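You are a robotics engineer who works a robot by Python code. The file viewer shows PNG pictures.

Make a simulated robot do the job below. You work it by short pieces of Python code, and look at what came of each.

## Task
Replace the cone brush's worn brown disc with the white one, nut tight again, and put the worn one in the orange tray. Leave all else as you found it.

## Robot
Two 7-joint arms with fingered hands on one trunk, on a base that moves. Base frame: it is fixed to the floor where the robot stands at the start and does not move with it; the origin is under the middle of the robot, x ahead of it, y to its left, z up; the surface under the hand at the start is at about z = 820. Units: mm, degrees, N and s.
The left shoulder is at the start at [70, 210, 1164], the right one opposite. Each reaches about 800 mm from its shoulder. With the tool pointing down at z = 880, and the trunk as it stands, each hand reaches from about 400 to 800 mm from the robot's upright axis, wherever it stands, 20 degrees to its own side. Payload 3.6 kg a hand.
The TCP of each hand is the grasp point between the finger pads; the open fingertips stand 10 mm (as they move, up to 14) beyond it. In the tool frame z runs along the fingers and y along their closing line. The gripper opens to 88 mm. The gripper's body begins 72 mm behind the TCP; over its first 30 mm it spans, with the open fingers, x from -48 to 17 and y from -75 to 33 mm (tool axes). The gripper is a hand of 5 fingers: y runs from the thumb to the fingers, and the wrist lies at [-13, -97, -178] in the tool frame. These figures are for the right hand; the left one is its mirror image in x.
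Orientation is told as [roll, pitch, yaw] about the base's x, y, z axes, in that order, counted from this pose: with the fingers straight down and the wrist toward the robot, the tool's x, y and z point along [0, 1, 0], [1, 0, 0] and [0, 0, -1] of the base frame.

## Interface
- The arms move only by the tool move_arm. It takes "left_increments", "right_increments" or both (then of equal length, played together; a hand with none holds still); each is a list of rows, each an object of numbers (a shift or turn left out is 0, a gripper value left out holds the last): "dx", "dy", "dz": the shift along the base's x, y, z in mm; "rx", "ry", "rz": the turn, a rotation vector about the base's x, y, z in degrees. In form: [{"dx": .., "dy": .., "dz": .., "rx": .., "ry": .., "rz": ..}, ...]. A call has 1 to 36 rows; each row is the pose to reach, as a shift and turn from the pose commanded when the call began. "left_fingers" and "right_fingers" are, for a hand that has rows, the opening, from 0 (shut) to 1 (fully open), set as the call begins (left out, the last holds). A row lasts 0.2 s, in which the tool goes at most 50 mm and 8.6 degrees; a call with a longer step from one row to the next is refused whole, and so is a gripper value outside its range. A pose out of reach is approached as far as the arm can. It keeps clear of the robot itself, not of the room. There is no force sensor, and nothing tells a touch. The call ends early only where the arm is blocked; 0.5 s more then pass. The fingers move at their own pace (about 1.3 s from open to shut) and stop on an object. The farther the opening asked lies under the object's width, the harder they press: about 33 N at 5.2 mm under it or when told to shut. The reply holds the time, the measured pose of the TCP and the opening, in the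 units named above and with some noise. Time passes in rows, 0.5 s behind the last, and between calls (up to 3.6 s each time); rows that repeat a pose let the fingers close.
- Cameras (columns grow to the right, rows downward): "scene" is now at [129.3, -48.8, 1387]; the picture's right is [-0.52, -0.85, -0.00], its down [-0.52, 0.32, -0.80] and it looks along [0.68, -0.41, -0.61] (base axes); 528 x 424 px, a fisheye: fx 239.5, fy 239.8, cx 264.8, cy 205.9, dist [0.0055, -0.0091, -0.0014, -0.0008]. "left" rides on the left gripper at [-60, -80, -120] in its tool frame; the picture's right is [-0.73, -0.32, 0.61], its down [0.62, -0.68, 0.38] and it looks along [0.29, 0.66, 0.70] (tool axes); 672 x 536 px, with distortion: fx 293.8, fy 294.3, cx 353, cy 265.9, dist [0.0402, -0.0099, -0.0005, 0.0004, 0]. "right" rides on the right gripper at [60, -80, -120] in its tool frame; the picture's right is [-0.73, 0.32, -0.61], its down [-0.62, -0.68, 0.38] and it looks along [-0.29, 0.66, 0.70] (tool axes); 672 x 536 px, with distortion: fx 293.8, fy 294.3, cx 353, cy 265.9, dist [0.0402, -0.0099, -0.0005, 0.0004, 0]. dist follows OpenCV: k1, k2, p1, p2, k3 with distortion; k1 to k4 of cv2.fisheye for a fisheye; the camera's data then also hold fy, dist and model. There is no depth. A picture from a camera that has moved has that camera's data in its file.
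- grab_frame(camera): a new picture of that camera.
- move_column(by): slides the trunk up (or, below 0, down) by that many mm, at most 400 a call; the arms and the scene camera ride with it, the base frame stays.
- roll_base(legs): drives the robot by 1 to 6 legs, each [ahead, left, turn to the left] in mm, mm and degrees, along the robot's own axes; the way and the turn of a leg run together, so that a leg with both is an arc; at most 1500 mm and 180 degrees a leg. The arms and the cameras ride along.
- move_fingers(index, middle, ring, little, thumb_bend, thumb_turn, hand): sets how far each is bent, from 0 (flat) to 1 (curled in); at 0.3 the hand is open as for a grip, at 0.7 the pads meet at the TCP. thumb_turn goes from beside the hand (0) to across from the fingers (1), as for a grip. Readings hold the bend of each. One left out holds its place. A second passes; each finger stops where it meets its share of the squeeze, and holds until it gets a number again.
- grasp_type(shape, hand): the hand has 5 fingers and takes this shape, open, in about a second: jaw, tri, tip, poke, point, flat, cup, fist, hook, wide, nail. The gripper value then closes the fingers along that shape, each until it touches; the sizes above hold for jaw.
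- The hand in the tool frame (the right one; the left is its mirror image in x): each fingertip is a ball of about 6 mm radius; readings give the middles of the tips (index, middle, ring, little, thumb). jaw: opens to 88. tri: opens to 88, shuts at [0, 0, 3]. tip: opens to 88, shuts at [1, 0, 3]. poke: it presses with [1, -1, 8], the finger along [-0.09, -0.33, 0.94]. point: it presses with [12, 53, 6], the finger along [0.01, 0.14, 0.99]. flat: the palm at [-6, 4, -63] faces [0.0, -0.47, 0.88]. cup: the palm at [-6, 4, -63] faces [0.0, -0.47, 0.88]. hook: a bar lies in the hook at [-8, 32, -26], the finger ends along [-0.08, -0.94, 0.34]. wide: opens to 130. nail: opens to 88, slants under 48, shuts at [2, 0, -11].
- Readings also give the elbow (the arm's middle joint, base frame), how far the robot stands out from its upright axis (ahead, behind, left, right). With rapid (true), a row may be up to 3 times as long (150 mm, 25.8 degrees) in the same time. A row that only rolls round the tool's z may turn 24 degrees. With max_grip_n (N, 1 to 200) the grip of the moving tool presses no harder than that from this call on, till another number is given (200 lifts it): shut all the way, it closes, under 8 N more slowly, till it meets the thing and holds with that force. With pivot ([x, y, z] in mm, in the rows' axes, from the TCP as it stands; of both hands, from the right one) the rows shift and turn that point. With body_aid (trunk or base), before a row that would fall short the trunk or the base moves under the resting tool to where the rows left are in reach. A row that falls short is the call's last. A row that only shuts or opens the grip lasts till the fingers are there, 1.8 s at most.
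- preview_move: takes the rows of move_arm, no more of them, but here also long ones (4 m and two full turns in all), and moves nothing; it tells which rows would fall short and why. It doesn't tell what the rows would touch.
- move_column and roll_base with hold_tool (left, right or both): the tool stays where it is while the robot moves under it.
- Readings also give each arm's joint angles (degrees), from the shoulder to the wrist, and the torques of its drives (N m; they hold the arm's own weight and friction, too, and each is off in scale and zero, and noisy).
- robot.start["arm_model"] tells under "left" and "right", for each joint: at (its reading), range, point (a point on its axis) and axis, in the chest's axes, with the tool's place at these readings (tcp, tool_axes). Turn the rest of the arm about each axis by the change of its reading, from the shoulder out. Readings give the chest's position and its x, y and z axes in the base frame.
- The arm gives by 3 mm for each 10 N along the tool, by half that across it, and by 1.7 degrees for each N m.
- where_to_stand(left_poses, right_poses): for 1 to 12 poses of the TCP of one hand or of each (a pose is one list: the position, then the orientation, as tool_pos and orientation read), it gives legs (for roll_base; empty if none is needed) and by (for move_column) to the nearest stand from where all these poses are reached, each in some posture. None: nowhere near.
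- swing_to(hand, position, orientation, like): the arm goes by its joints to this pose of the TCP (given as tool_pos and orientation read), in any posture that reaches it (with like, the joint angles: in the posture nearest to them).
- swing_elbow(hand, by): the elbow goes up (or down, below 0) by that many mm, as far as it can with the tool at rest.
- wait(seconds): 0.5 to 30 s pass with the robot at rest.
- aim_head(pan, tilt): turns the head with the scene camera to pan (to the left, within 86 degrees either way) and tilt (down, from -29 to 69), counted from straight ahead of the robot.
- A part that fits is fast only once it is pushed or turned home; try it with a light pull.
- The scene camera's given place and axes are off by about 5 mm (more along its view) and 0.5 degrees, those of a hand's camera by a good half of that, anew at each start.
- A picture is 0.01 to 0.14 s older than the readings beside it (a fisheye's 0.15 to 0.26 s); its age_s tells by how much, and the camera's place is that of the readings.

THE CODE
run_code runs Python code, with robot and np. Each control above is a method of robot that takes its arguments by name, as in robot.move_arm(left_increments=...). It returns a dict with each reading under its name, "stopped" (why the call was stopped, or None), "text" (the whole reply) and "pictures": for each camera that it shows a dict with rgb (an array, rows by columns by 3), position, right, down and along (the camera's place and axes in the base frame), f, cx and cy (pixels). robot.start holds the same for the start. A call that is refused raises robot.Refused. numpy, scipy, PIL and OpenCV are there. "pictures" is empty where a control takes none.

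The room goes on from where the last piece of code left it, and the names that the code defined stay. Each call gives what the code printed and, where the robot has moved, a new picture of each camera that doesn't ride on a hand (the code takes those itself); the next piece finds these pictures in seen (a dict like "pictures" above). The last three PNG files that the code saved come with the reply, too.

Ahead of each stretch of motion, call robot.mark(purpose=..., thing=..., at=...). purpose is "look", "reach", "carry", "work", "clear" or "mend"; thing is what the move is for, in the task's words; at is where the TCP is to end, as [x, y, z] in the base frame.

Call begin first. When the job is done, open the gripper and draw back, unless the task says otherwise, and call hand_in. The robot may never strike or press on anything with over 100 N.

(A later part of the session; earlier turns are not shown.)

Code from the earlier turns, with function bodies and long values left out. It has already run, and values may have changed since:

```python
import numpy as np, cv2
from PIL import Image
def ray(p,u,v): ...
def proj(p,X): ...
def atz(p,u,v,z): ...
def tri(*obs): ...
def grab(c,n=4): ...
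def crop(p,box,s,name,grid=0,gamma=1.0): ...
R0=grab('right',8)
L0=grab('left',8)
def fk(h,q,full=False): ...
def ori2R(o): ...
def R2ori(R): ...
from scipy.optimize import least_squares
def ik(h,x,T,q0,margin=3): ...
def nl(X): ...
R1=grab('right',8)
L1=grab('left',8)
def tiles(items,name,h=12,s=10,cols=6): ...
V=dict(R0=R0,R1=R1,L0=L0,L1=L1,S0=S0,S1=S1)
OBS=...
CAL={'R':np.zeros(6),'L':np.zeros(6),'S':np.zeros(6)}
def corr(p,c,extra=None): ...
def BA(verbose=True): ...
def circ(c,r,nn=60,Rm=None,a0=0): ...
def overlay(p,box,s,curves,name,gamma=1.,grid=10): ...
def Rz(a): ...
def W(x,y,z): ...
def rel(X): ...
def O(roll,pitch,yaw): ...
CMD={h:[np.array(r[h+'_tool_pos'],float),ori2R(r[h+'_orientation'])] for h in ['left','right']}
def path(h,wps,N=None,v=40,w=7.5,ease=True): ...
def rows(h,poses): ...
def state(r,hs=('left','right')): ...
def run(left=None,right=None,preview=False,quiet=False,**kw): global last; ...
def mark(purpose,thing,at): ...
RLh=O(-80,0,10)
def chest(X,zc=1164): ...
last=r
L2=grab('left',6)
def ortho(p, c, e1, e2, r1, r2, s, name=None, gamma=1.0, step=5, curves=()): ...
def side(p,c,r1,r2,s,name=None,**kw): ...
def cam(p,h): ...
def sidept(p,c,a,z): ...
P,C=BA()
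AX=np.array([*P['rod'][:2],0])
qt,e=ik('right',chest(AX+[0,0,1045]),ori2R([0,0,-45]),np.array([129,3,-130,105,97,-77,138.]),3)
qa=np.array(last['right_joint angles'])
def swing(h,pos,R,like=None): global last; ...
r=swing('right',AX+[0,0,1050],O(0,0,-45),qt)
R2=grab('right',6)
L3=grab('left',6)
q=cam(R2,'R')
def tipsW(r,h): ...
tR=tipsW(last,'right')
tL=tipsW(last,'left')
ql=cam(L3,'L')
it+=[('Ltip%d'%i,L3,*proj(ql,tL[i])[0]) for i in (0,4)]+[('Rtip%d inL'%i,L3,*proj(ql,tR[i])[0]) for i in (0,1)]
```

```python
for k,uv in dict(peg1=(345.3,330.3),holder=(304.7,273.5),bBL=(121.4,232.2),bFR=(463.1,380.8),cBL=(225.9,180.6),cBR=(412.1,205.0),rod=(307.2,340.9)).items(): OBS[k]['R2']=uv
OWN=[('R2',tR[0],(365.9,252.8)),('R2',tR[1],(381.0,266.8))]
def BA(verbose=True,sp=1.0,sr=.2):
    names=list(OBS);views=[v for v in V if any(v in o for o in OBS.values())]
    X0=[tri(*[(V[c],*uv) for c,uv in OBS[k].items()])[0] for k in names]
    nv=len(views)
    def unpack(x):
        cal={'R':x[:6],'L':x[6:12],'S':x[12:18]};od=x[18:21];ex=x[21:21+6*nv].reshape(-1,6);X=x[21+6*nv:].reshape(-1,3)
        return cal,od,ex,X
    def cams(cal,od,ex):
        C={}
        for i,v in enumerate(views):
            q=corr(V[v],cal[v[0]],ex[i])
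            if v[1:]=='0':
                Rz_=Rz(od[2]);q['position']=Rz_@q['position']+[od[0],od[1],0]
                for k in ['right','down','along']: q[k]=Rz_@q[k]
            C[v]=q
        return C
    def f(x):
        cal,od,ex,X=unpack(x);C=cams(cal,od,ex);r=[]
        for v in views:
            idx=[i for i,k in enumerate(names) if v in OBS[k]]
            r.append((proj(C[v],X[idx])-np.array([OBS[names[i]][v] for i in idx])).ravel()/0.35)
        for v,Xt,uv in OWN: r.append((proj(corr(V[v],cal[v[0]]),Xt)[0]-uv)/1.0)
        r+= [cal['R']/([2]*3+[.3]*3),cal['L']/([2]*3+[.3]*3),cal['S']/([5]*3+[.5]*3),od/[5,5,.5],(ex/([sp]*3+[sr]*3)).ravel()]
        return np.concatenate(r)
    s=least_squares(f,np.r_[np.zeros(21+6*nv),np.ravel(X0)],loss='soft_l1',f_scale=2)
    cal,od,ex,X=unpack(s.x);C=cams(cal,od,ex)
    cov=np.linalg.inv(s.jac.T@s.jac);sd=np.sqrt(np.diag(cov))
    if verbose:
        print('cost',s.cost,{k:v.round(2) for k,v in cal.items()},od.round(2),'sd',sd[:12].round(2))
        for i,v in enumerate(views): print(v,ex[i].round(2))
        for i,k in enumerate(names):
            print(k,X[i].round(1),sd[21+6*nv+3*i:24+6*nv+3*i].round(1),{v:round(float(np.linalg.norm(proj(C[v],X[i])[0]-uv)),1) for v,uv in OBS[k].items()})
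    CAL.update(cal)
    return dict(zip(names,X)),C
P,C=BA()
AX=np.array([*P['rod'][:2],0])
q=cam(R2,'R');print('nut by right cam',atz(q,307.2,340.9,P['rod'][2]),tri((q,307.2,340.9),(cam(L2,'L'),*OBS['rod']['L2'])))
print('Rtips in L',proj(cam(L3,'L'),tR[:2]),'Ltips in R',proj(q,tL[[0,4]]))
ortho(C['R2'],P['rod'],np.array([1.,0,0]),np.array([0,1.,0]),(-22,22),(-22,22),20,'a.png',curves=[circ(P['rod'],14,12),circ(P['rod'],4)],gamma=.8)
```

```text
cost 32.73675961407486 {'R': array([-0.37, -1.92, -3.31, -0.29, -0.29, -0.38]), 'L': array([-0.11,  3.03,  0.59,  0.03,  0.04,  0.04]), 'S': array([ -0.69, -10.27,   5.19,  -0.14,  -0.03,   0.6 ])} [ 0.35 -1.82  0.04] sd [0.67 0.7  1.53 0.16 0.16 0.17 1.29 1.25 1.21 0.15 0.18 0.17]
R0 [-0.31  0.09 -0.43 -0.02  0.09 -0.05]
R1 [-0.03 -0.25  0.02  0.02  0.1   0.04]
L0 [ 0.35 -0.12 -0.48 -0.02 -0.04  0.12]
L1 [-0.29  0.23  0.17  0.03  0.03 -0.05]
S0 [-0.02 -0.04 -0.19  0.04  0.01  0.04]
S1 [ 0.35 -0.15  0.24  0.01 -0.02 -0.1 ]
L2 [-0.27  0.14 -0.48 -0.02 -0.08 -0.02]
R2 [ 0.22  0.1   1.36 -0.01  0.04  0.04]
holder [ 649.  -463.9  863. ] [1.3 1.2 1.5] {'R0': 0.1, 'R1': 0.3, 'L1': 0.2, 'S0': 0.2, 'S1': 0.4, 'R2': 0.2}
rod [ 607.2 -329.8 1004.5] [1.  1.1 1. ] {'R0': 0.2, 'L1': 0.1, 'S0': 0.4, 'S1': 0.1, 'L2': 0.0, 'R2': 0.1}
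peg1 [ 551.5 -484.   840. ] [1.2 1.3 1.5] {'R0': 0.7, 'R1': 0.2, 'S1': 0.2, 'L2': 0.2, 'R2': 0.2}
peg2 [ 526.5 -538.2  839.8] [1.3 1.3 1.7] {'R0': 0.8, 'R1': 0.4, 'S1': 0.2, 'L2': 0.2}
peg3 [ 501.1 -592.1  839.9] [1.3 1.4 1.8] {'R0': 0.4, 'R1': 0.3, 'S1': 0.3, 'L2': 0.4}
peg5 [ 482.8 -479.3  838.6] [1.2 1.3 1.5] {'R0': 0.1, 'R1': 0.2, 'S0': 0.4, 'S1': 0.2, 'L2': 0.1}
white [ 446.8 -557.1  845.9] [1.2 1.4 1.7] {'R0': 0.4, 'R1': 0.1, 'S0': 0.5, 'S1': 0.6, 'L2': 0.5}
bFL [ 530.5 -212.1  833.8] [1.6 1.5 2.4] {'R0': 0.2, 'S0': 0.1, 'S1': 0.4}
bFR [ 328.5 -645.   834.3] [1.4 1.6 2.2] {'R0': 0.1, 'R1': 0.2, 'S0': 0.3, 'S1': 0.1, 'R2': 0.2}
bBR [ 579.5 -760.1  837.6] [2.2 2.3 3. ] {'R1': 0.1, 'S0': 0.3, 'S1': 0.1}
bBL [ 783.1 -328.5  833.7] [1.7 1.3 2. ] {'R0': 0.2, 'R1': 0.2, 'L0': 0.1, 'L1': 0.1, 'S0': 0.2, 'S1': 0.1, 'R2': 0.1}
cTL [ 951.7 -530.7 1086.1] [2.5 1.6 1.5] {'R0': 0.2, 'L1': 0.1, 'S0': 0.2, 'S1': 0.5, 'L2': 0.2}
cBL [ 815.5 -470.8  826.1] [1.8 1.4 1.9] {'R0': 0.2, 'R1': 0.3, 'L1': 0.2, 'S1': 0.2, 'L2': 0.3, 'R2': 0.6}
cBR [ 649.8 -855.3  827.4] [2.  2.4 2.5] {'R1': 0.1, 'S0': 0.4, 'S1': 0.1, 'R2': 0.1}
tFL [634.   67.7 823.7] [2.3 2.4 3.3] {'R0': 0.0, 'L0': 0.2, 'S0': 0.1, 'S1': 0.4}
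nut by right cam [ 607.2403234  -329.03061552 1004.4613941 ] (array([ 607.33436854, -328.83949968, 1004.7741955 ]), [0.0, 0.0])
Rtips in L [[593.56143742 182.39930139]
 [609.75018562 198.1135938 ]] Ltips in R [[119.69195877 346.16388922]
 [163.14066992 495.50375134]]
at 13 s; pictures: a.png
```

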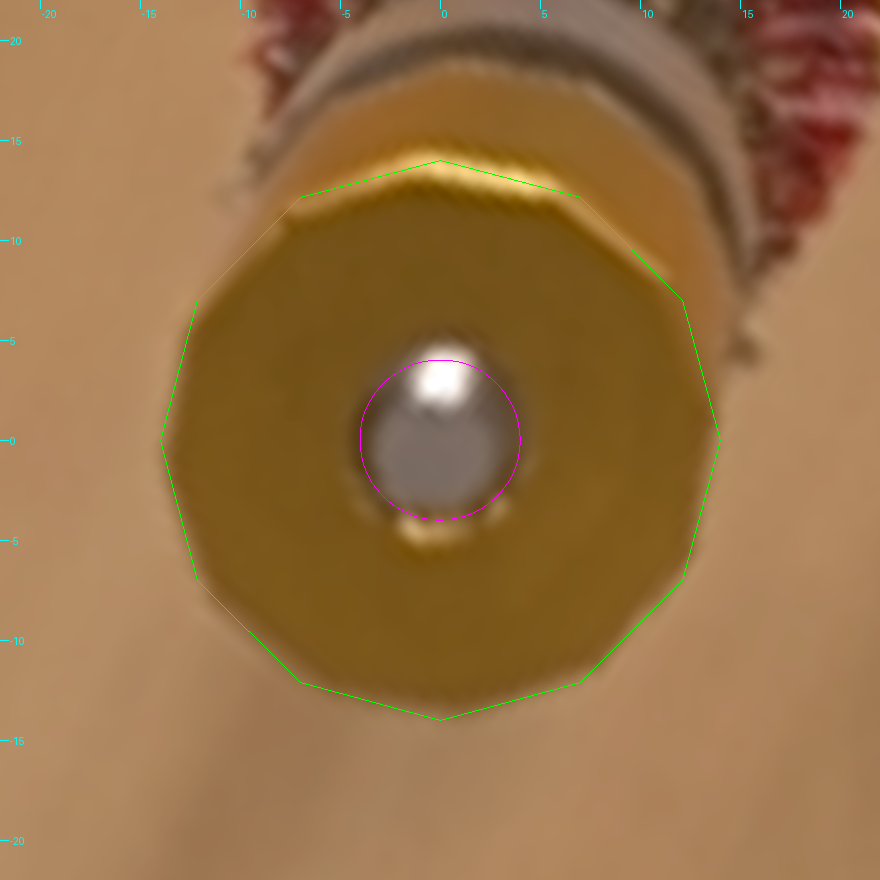

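```python
AX=np.array([607.3,-329.2,0])
CMD['left'][0]=np.array([627.1,-251.8,917.3])
Lh=AX+[0,-0.4,916.5]-4.5*RLh[:,2]
mark('reach','nut, with the left hand steadying the brush',AX+[0,0,1006])
Lmid=Lh-35*RLh[:,2]
lp=path('left',[(Lmid,RLh),(Lh,RLh)],N=6)
rp=path('right',[(AX+[0,0,1030],None),(AX+[0,0,1006],None)],N=6)
r=run(lp,rp,left_fingers=0.85,right_fingers=0.47)
R3=grab('right',4);L4=grab('left',4)
Image.fromarray(R3['rgb']).resize((1344,1072),Image.BICUBIC).save('a.png')
Image.fromarray(L4['rgb']).resize((1344,1072),Image.BICUBIC).save('b.png')
side(cam(L4,'L'),AX,(-40,40),(960,1030),14,'c.png',gamma=.8,curves=[np.array([AX+[0,0,880],AX+[0,0,1015]])]+list(tipsW(r,'right')[[0,1,4]]))
```

```text
left pos [608.8, -325.6, 916.2] ori [-80.0, -0.1, -14.4] err [ 0.4 -0.3 -1.1] [-0.  -0.1  0.1] open 75.4 
   q [25.1, 36.7, -60.0, 115.8, -18.0, -23.9, 142.1] tq [5.48, 2.74, 2.37, 4.21, -0.16, 0.87, 0.23] 
   tips [[0.1, 42.5, 2.5], [7.7, -3.2, -40.1], [21.4, -5.3, -45.3], [30.9, -6.9, -51.4], [0.3, -44.0, 3.1]] [0.36, 0.93, 0.95, 0.96, 0.35, 0.98]
right pos [608.1, -331.6, 1007.0] ori [0.0, 0.1, -69.5] err [ 0.8 -2.4  1. ] [ 0.1  0.  -0. ] open 41.4 
   q [132.8, 2.3, -130.6, 108.0, 97.7, -72.8, 135.4] tq [11.92, 2.27, 3.0, -2.75, -0.27, -0.43, 0.01] 
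   tips [[6.9, 26.6, 3.3], [-6.3, 25.7, 2.7], [-21.3, -5.8, -46.6], [-30.8, -6.5, -51.8], [0.8, -26.6, 3.5]] [0.51, 0.51, 0.95, 0.96, 0.51, 1.0]
at 16 s; pictures: scene, a.png, b.png, c.png
```

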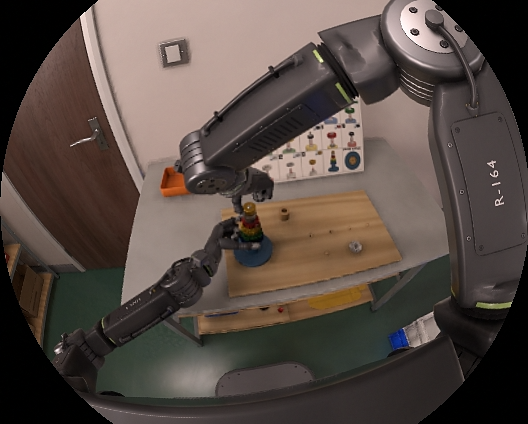

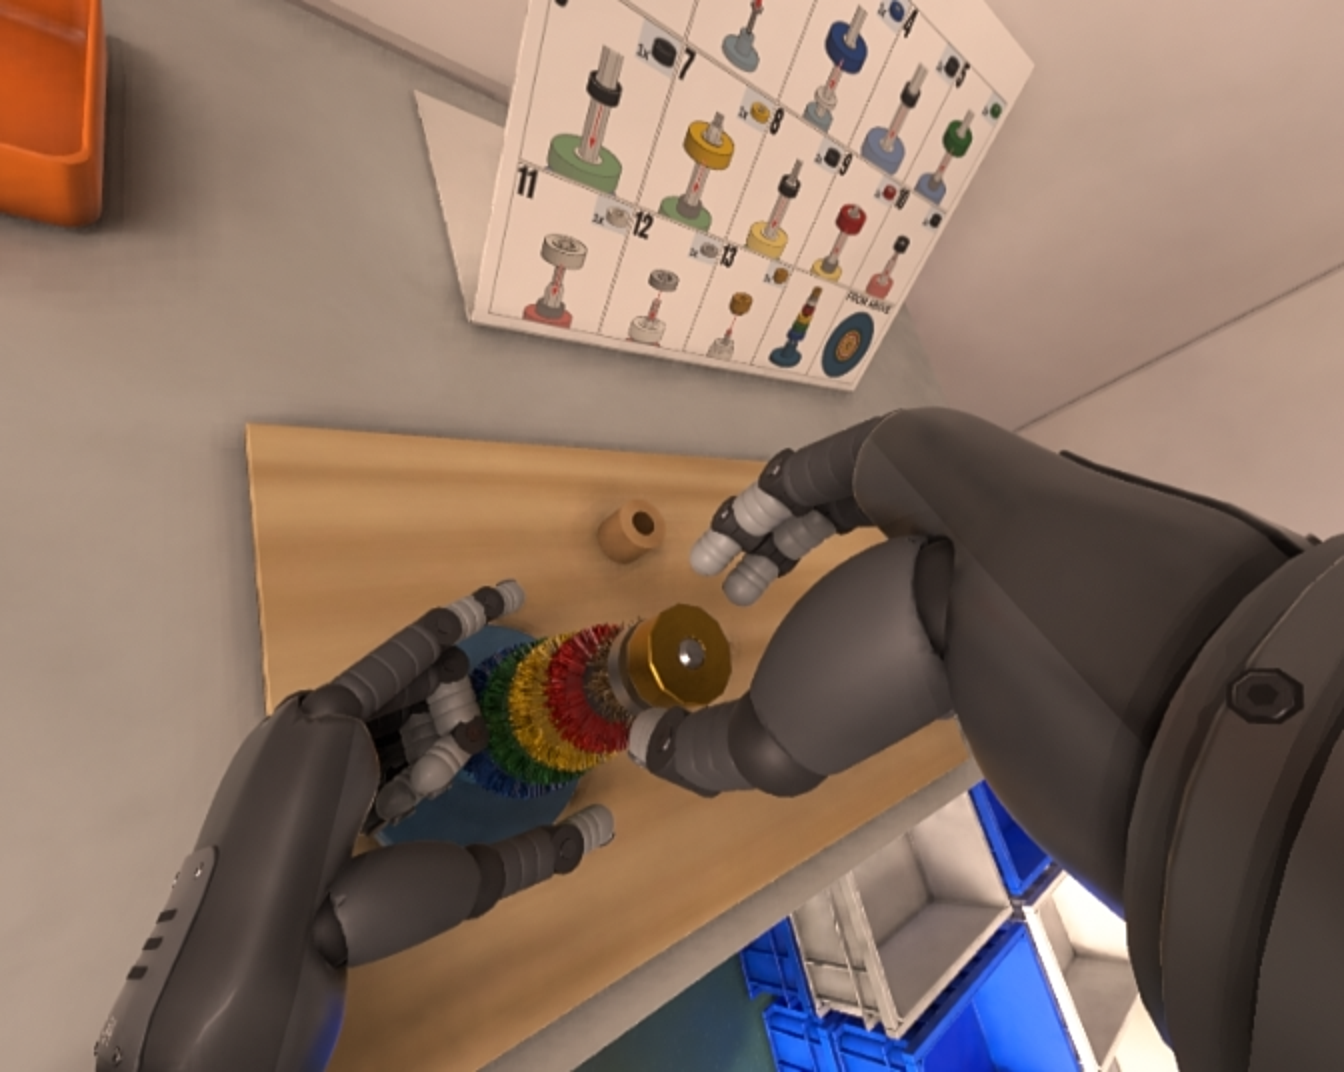

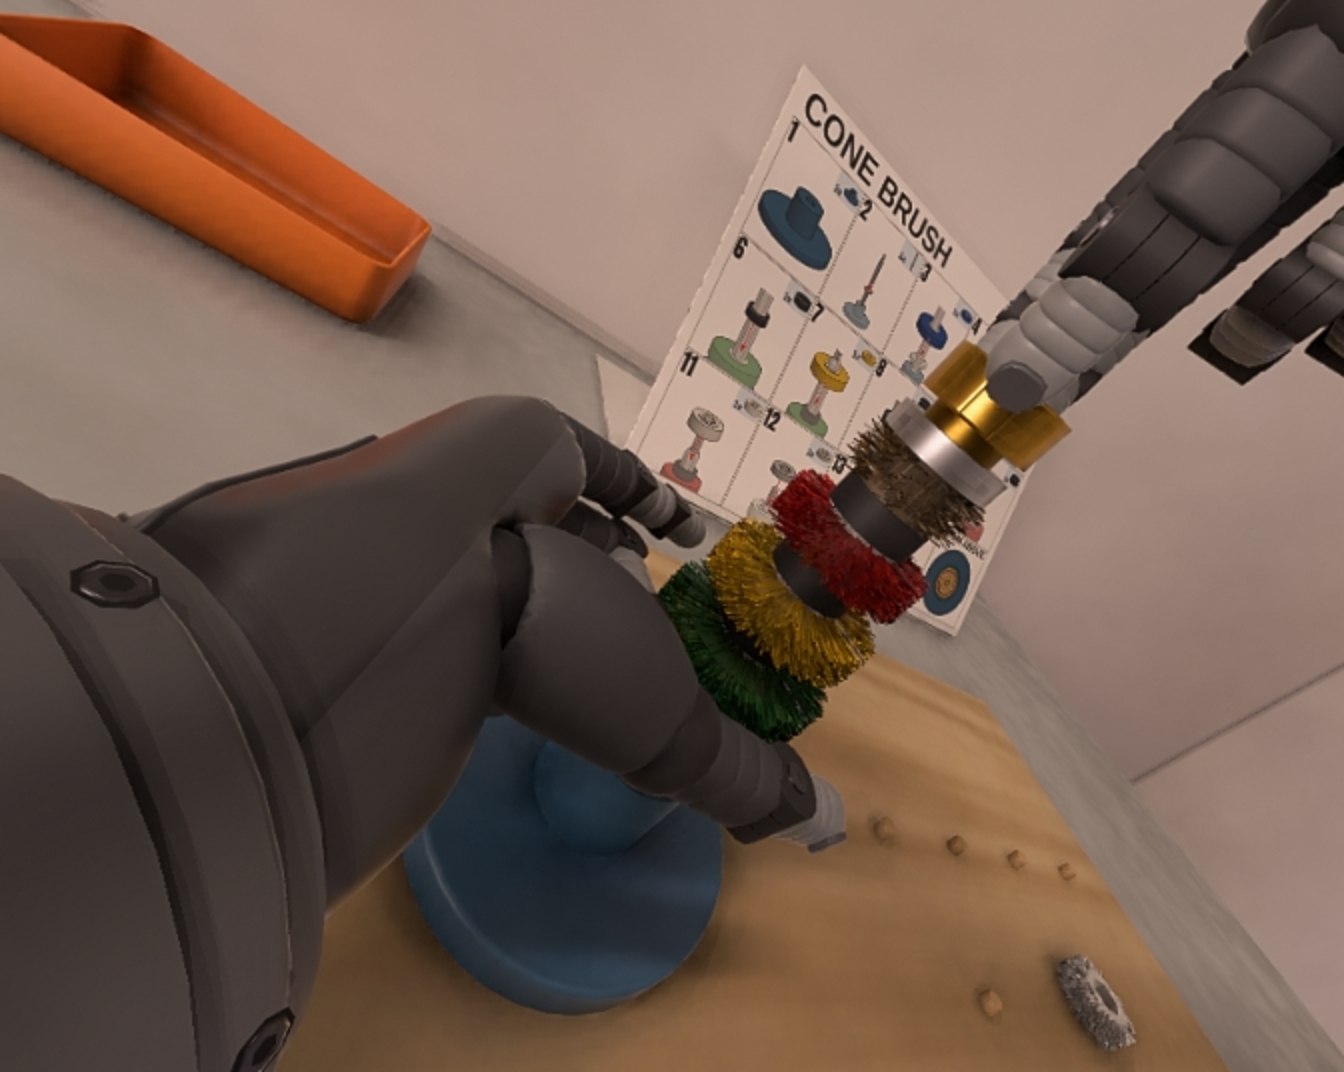

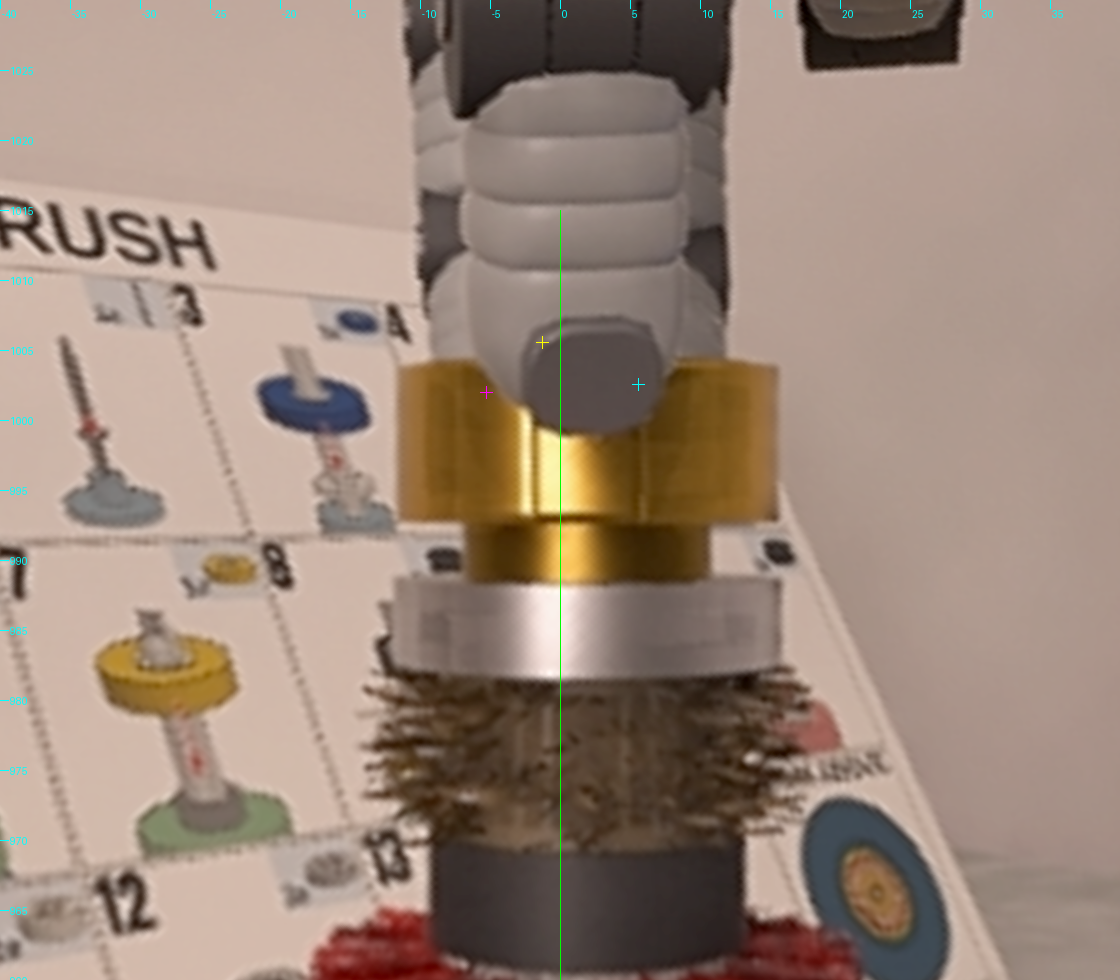

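```python
CAMT={'R':np.array([60,-80,-120.]),'L':np.array([-60,-80,-120.])}
def toolpose(p,h):
    # tool pose that goes with a hand camera's given pose
    A=np.array([p['right'],p['down'],p['along']]).T;U,_,Vt=np.linalg.svd(A);A=U@Vt
    T=A@MOUNT[h][1].T;return p['position']-T@MOUNT[h][0],T
MOUNT={}
for h,hh,p in [('R','right',R3),('L','left',L4)]:
    T=ori2R(last[hh+'_orientation']);A=np.array([p['right'],p['down'],p['along']]).T
    print(h,T.T@(p['position']-last[hh+'_tool_pos']),(T.T@A).T.round(4))
for h,hh,p in [('R','right',R0),('L','left',L0),('R','right',R1),('L','left',L1)]:
    rr=robot.start if p is R0 or p is L0 else None
    if rr:
        T=ori2R(rr[hh+'_orientation']);A=np.array([p['right'],p['down'],p['along']]).T
        print(h,T.T@(p['position']-rr[hh+'_tool_pos']),(T.T@A).T.round(4))
print([robot.grab_frame(camera='right')['pictures']['right']['position'] for i in range(4)])
print(last['chest position'],last['chest axes'],last['robot x, y, heading'])
def top(p,c,w=22,s=18,name=None,yaw=0,**kw): return ortho(p,np.array(c,float),Rz(yaw)[:,0],Rz(yaw)[:,1],(-w,w),(-w,w),s,name,**kw)
c=AX+[0,0,1004.3]
top(cam(R3,'R'),c,name='a.png',curves=[circ(c,14,12,a0=3),circ(c,4)],gamma=.8)
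```

```text
R [  60.47961044  -79.44702679 -119.96152156] [[-0.7245  0.3256 -0.6077]
 [-0.6257 -0.6807  0.3811]
 [-0.2896  0.6563  0.6969]]
L [ -60.78009683  -77.78970372 -119.66253308] [[-0.7255 -0.3222  0.6081]
 [ 0.6233 -0.6823  0.3823]
 [ 0.2917  0.6563  0.6959]]
R [  61.20798944  -79.71664972 -119.11581669] [[-0.7253  0.3211 -0.609 ]
 [-0.6243 -0.6797  0.3851]
 [-0.2902  0.6595  0.6934]]
L [ -61.66516652  -77.5193343  -121.16488785] [[-0.7245 -0.3243  0.6082]
 [ 0.6253 -0.6806  0.382 ]
 [ 0.2901  0.6569  0.6959]]
[array([ 637. , -236.2, 1127.1]), array([ 637. , -236.2, 1127.1]), array([ 637. , -236.2, 1127.1]), array([ 637. , -236.2, 1127.1])]
[194.5, -98.2, 1163.6] [[0.9097, -0.4153, -0.0025], [0.4153, 0.9097, -0.0007], [0.0025, -0.0004, 1.0]] [194.4, -97.0, -24.5]
at 16 s; pictures: a.png
```

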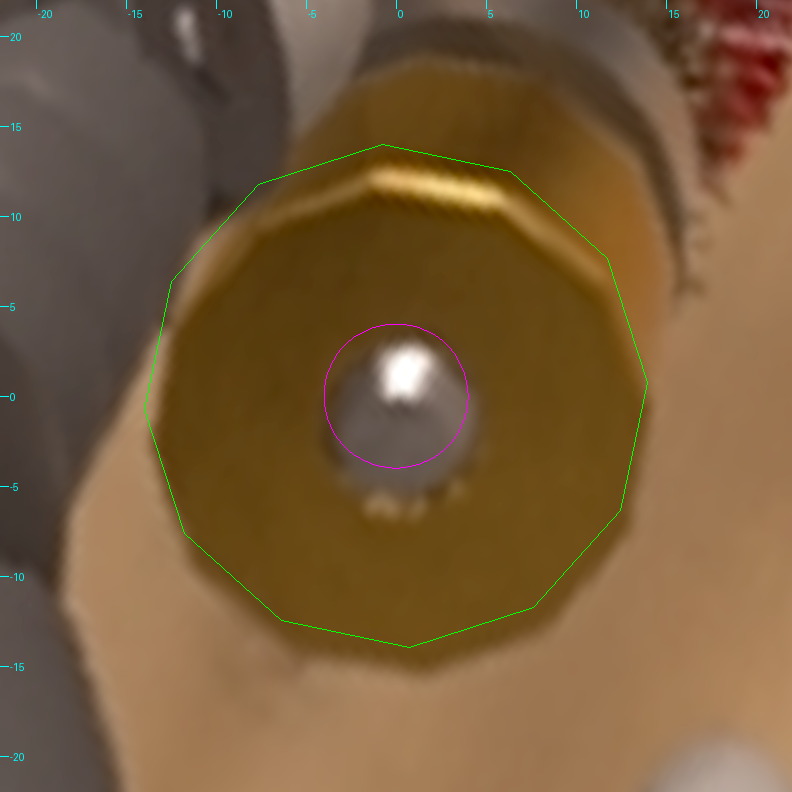

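```python
def hold(h,n=1): return [tuple(CMD[h])]*n
tgt=CMD['right'][0]+[-1.0,1.3,-4.2]
mark('reach','nut',tgt)
r=run(hold('left',3),path('right',[(tgt,None)],N=2),left_fingers=0.0,max_grip_n=25)
r=run(None,hold('right'),right_fingers=0.0,max_grip_n=30)
state(r,['left'])
def views(tag='',z=1004.3,zr=(965,1035)):
    global Rn,Ln
    Rn=grab('right',3);Ln=grab('left',3)
    a=side(cam(Ln,'L'),AX,(-35,35),zr,11,gamma=.8,curves=[np.array([AX+[0,0,880],AX+[0,0,1060]])])
    c=AX+[0,0,z]
    b=top(cam(Rn,'R'),c,w=35,s=11,curves=[circ(c,14,12,a0=3),circ(c,4)],gamma=.8)
    o=Image.new('RGB',(a.width+b.width,max(a.height,b.height)));o.paste(a,(0,0));o.paste(b,(a.width,0));o.save('v%s.png'%tag)
    o=Image.new('RGB',(1344,536));o.paste(Image.fromarray(Ln['rgb']),(0,0));o.paste(Image.fromarray(Rn['rgb']),(672,0));o.save('w%s.png'%tag)
views()
```

```text
left pos [608.9, -325.7, 916.1] ori [-80.0, -0.1, -14.4] err [ 0.5 -0.4 -1.2] [-0.  -0.1  0.1] open 53.6 
   q [25.1, 36.7, -59.9, 115.7, -18.0, -23.9, 142.1] tq [6.08, 2.57, 2.23, 4.46, -0.14, 0.71, 0.16] 
   tips [[0.0, 29.4, 3.2], [7.7, -3.2, -40.1], [21.4, -5.3, -45.3], [30.9, -6.9, -51.4], [0.3, -34.5, 3.0]] [0.49, 0.93, 0.95, 0.96, 0.42, 1.0]
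right pos [606.8, -328.6, 1001.7] ori [0.0, 0.1, -69.4] err [ 0.5 -0.7 -0.1] [0.1 0.  0.1] open 41.4 
   q [132.4, 1.8, -130.6, 108.3, 97.4, -72.7, 136.4] tq [11.87, 2.26, 2.95, -2.73, -0.26, -0.42, 0.0] 
   tips [[6.9, 26.6, 3.3], [-6.3, 25.7, 2.7], [-21.3, -5.8, -46.6], [-30.8, -6.5, -51.8], [0.8, -26.6, 3.5]] [0.51, 0.51, 0.95, 0.96, 0.51, 1.0]
right pos [607.1, -328.6, 1001.3] ori [0.0, 0.0, -69.5] err [ 0.8 -0.7 -0.5] [ 0.  0. -0.] open 19.2 
   q [132.4, 1.8, -130.6, 108.3, 97.4, -72.7, 136.5] tq [11.93, 2.01, 2.85, -2.63, -0.29, -0.6, 0.02] 
   tips [[6.7, 13.3, 3.3], [-7.3, 14.7, 3.4], [-21.0, -6.2, -48.0], [-29.6, -7.1, -52.5], [1.0, -15.8, 2.2]] [0.63, 0.62, 0.96, 0.97, 0.6, 1.0]
left pos [609.0, -326.1, 916.4] ori [-80.0, -0.2, -14.4] err [ 0.6 -0.8 -0.9] [-0.  -0.2  0.1] open 36.0 
   q [25.1, 36.6, -59.9, 115.7, -18.1, -23.9, 142.0] tq [5.18, 3.48, 1.34, 3.89, 0.05, 0.3, 0.23] 
   tips [[0.8, 25.3, 3.1], [8.6, -3.0, -47.3], [21.7, -6.3, -52.8], [30.8, -6.7, -58.0], [0.0, -30.5, 2.3]] [0.52, 1.0, 1.0, 1.0, 0.55, 1.0]
at 19 s; pictures: scene, v.png, w.png
```

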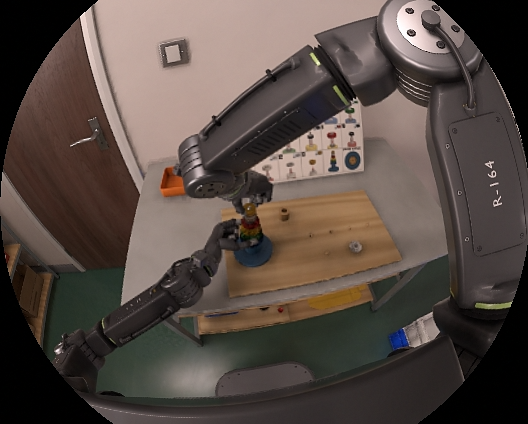

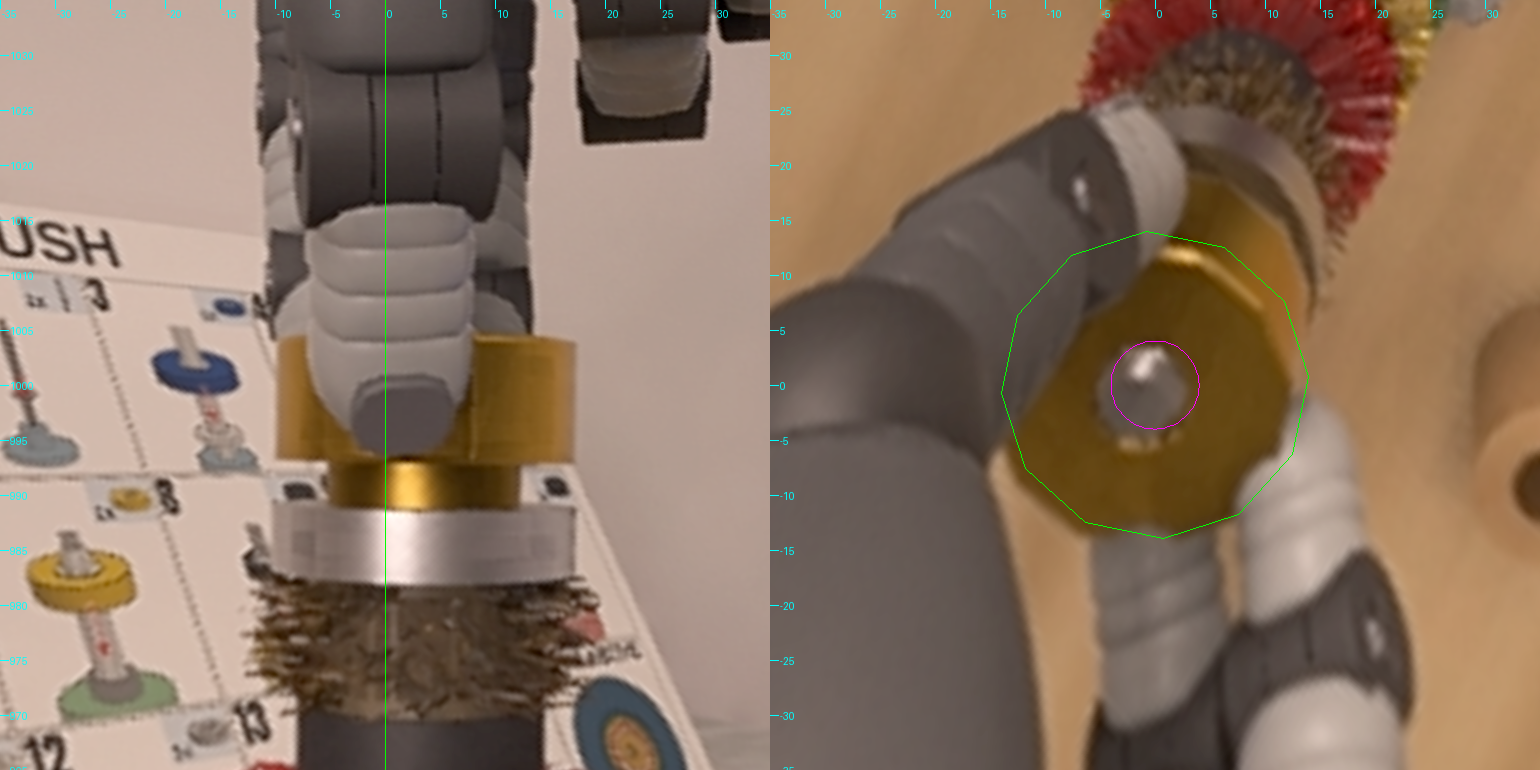

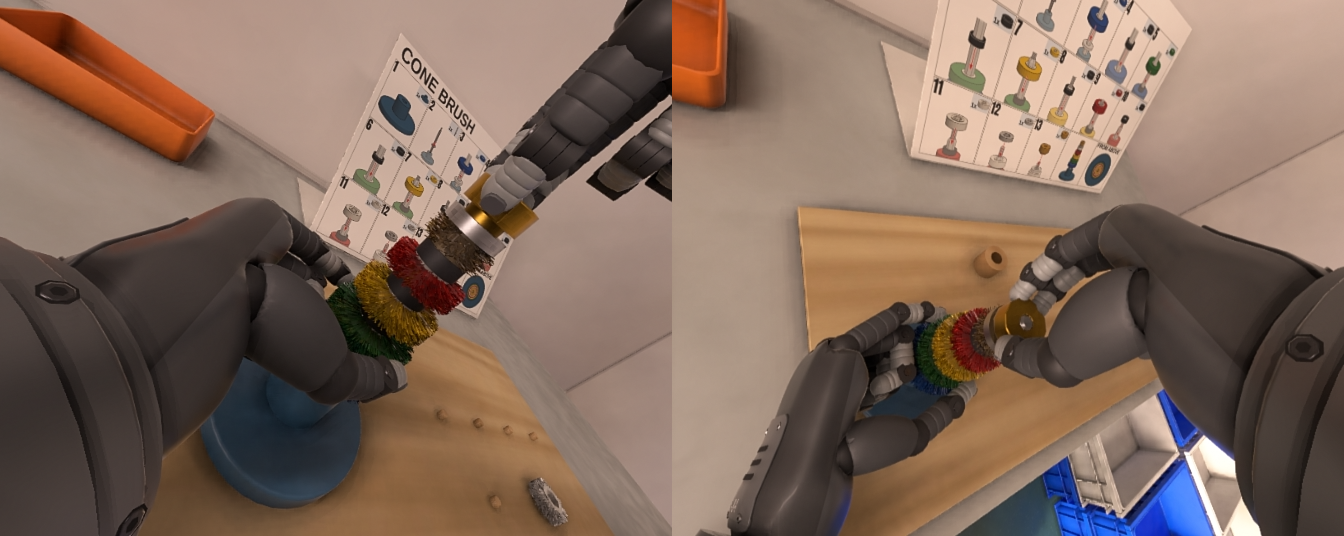

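```python
q=cam(Rn,'R')
def ball(p,c,r=6):
    d=c-p['position'];d/=np.linalg.norm(d);e1=np.cross(d,[0,0,1.]);e1/=np.linalg.norm(e1);e2=np.cross(d,e1)
    return circ(c,r,30,np.array([e1,e2,d]).T)
tR=tipsW(last,'right');tL=tipsW(last,'left')
overlay(q,(220,260,400,420),8,[ball(q,t) for t in tR[[0,1,4]]]+[ball(q,t) for t in tL[[0,4]]]+[circ([606,-329.9,916.5],26)],'a.png',.8)
ql=cam(Ln,'L')
overlay(ql,(300,140,560,420),5,[ball(ql,t) for t in tR[[0,1,4]]]+[ball(ql,t) for t in tL[[0,4]]]+[circ([606,-329.9,916.5],26)],'b.png',.7)
a=L4['rgb'].astype(float).mean(2);b=Ln['rgb'].astype(float).mean(2)
def shift(a,b,box):
    t=a[box[1]:box[3],box[0]:box[2]].astype(np.float32);m=12
    s=b[box[1]-m:box[3]+m,box[0]-m:box[2]+m].astype(np.float32)
    k=4;t=cv2.resize(t,None,fx=k,fy=k,interpolation=cv2.INTER_CUBIC);s=cv2.resize(s,None,fx=k,fy=k,interpolation=cv2.INTER_CUBIC)
    res=cv2.matchTemplate(s,t,cv2.TM_CCOEFF_NORMED);_,v,_,l=cv2.minMaxLoc(res);return (np.array(l)/k-m),round(v,2)
for nm,box in dict(chart=(340,120,400,220),tray=(150,90,220,165),worn=(430,215,480,262),red=(395,255,450,305),base=(230,470,340,512),white=(525,475,572,520)).items(): print(nm,shift(a,b,box))
```

```text
chart (array([-0.5,  0.5]), 0.98)
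tray (array([-0.75,  0.5 ]), 1.0)
worn (array([2. , 2.5]), 0.98)
red (array([1.25, 2.75]), 0.9)
base (array([-0.75,  1.25]), 0.98)
white (array([0. , 0.5]), 0.93)
at 19 s; pictures: a.png, b.png
```

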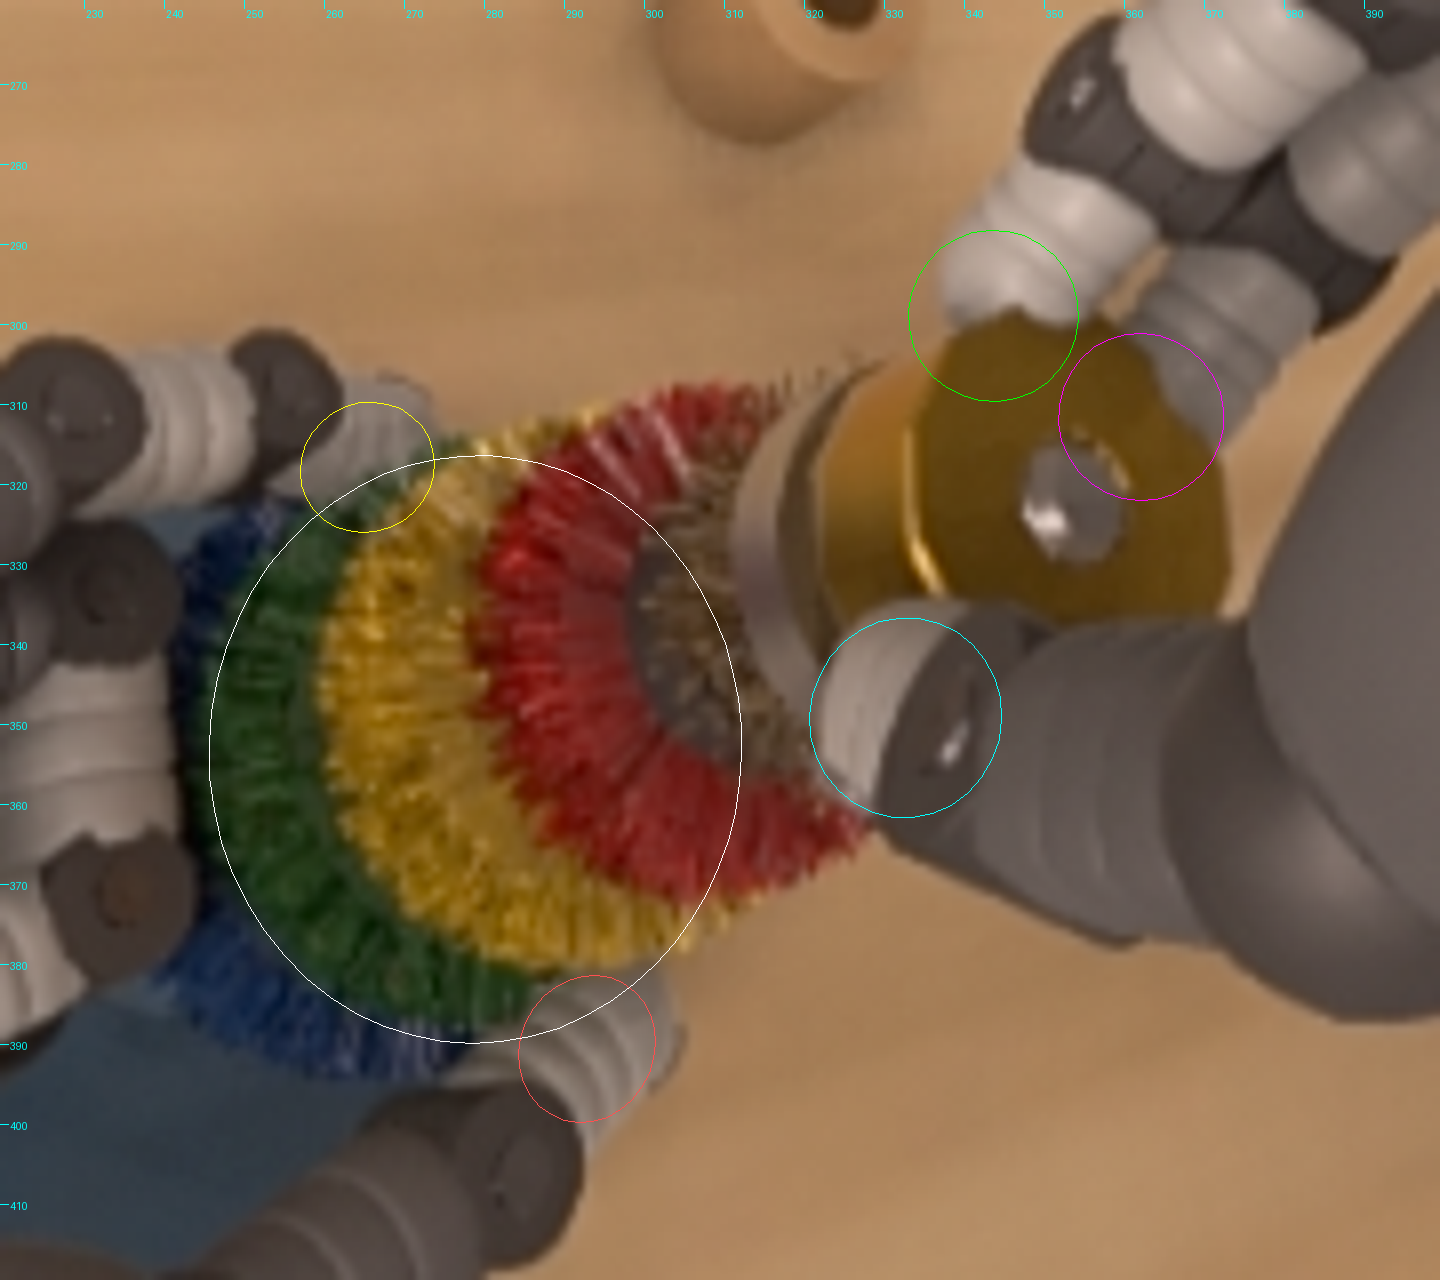

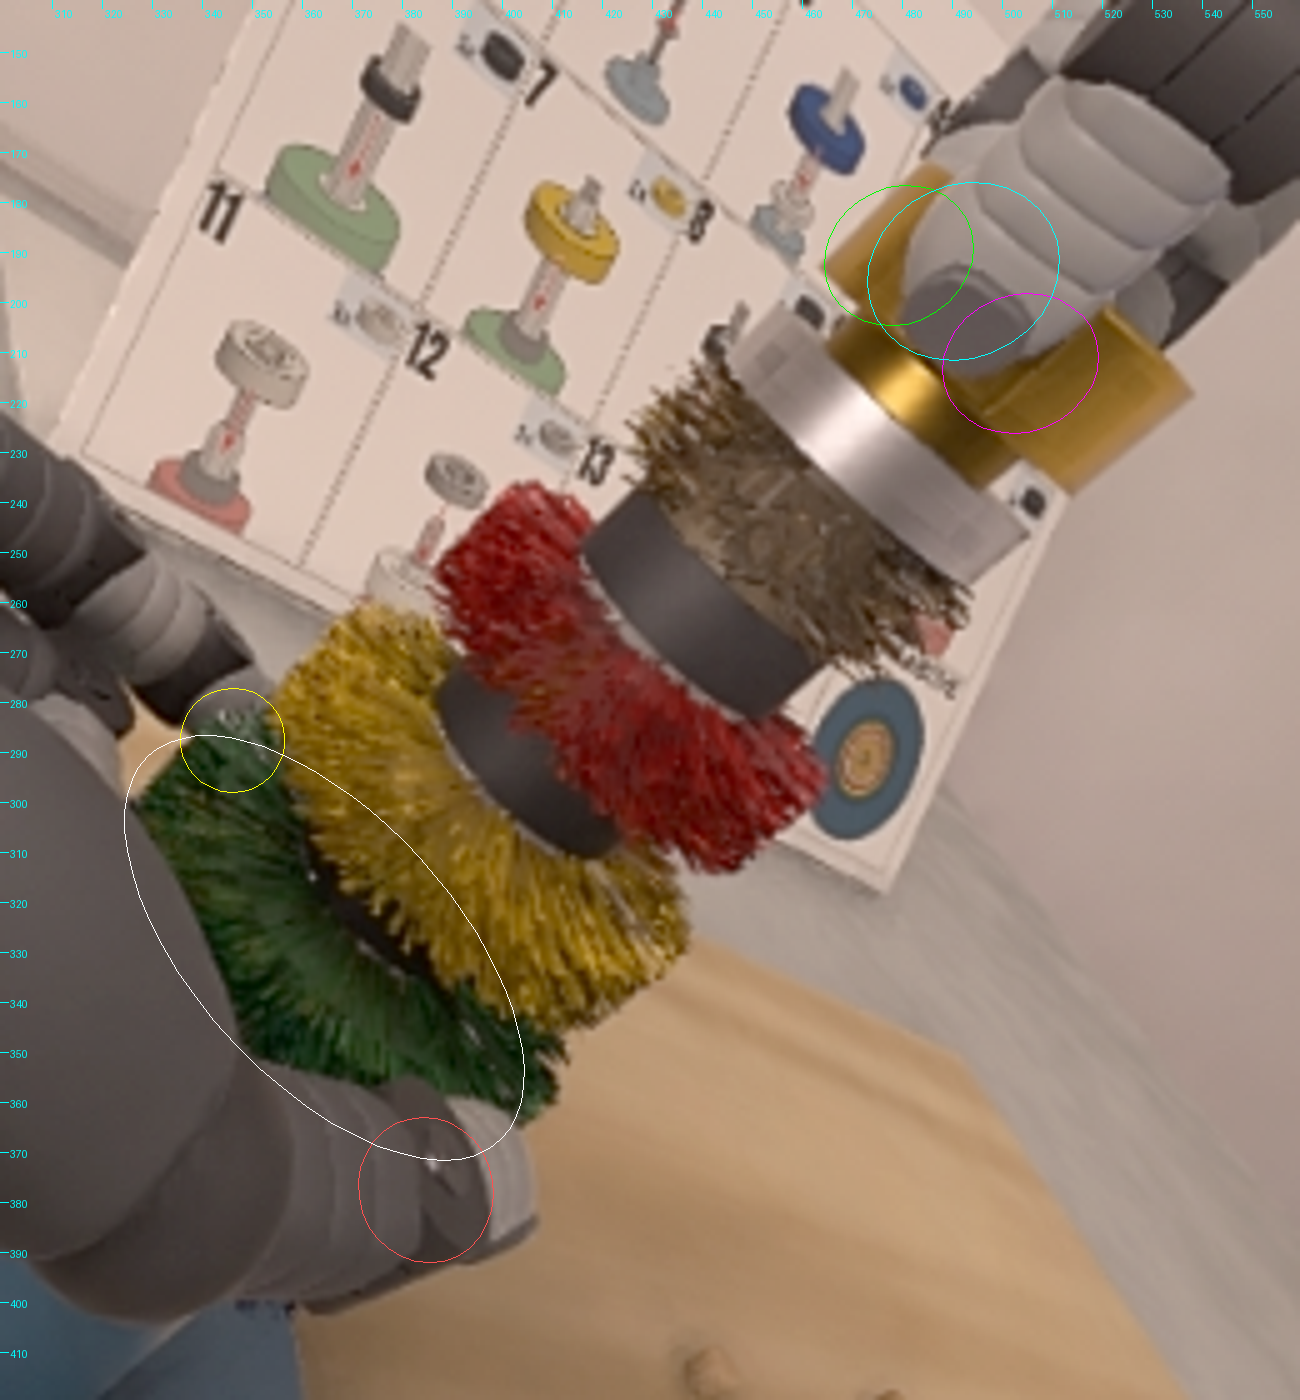

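```python
def turn(h,ang,off=(0,0),dz=0,step=15,shiftxy=(0,0)):
    p0,R0_=CMD[h];c=p0+np.array([off[0],off[1],0]);N=int(np.ceil(abs(ang)/step))+1
    sp=np.ones(N);sp[0]=.5;sp[-1]=.5;s=np.cumsum(sp)/sp.sum()
    return [(c+Rz(ang*t)@(p0-c)+np.array([shiftxy[0],shiftxy[1],dz])*t,Rz(ang*t)@R0_) for t in s]
La=Ln;Ra=Rn
ps=turn('right',60,off=(-0.6,-1.2),dz=0.3,step=8)
mark('work','nut (unscrew)',ps[-1][0])
r=run(None,ps)
state(r,['left'])
views()
a=La['rgb'].astype(float).mean(2);b=Ln['rgb'].astype(float).mean(2)
BOX=dict(chart=(340,120,400,220),tray=(150,90,220,165),worn=(432,217,482,264),red=(395,255,450,305),yellow=(365,290,420,335),base=(230,470,340,512),white=(525,475,572,520))
for nm,box in BOX.items(): print(nm,shift(a,b,box))
```

```text
right pos [605.3, -328.2, 1002.3] ori [-0.3, 0.0, -9.6] err [ 0.3 -0.2  0.2] [-0.3  0.  -0.1] open 13.4 
   q [129.0, 24.4, -128.5, 123.2, 66.6, -49.4, 93.4] tq [12.55, 0.1, 4.34, -2.49, -0.39, -0.31, 0.03] 
   tips [[12.7, 7.4, 1.1], [-11.9, 15.0, 3.2], [-21.4, -4.4, -55.3], [-30.6, -4.9, -60.2], [4.6, -12.6, 2.2]] [0.7, 0.62, 1.0, 1.0, 0.62, 0.99]
left pos [607.4, -326.8, 917.4] ori [-79.9, -0.1, -14.3] err [-1.  -1.5  0.1] [ 0.1 -0.1  0.2] open 35.6 
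   q [25.1, 36.6, -59.9, 115.7, -18.0, -23.9, 142.0] tq [5.28, 4.03, 1.61, 3.91, 0.15, 0.4, 0.04] 
   tips [[0.8, 25.3, 3.1], [7.7, -1.5, -50.1], [21.4, -4.6, -54.7], [31.1, -5.0, -58.7], [-0.2, -30.3, 3.0]] [0.52, 1.0, 1.0, 1.0, 0.55, 1.0]
chart (array([0., 0.]), 0.99)
tray (array([0., 0.]), 1.0)
worn (array([1.5 , 0.25]), 0.99)
red (array([1.25, 0.25]), 0.9)
yellow (array([1., 0.]), 0.89)
base (array([-1.,  1.]), 0.99)
white (array([0. , 0.5]), 0.93)
at 21 s; pictures: scene, v.png, w.png
```

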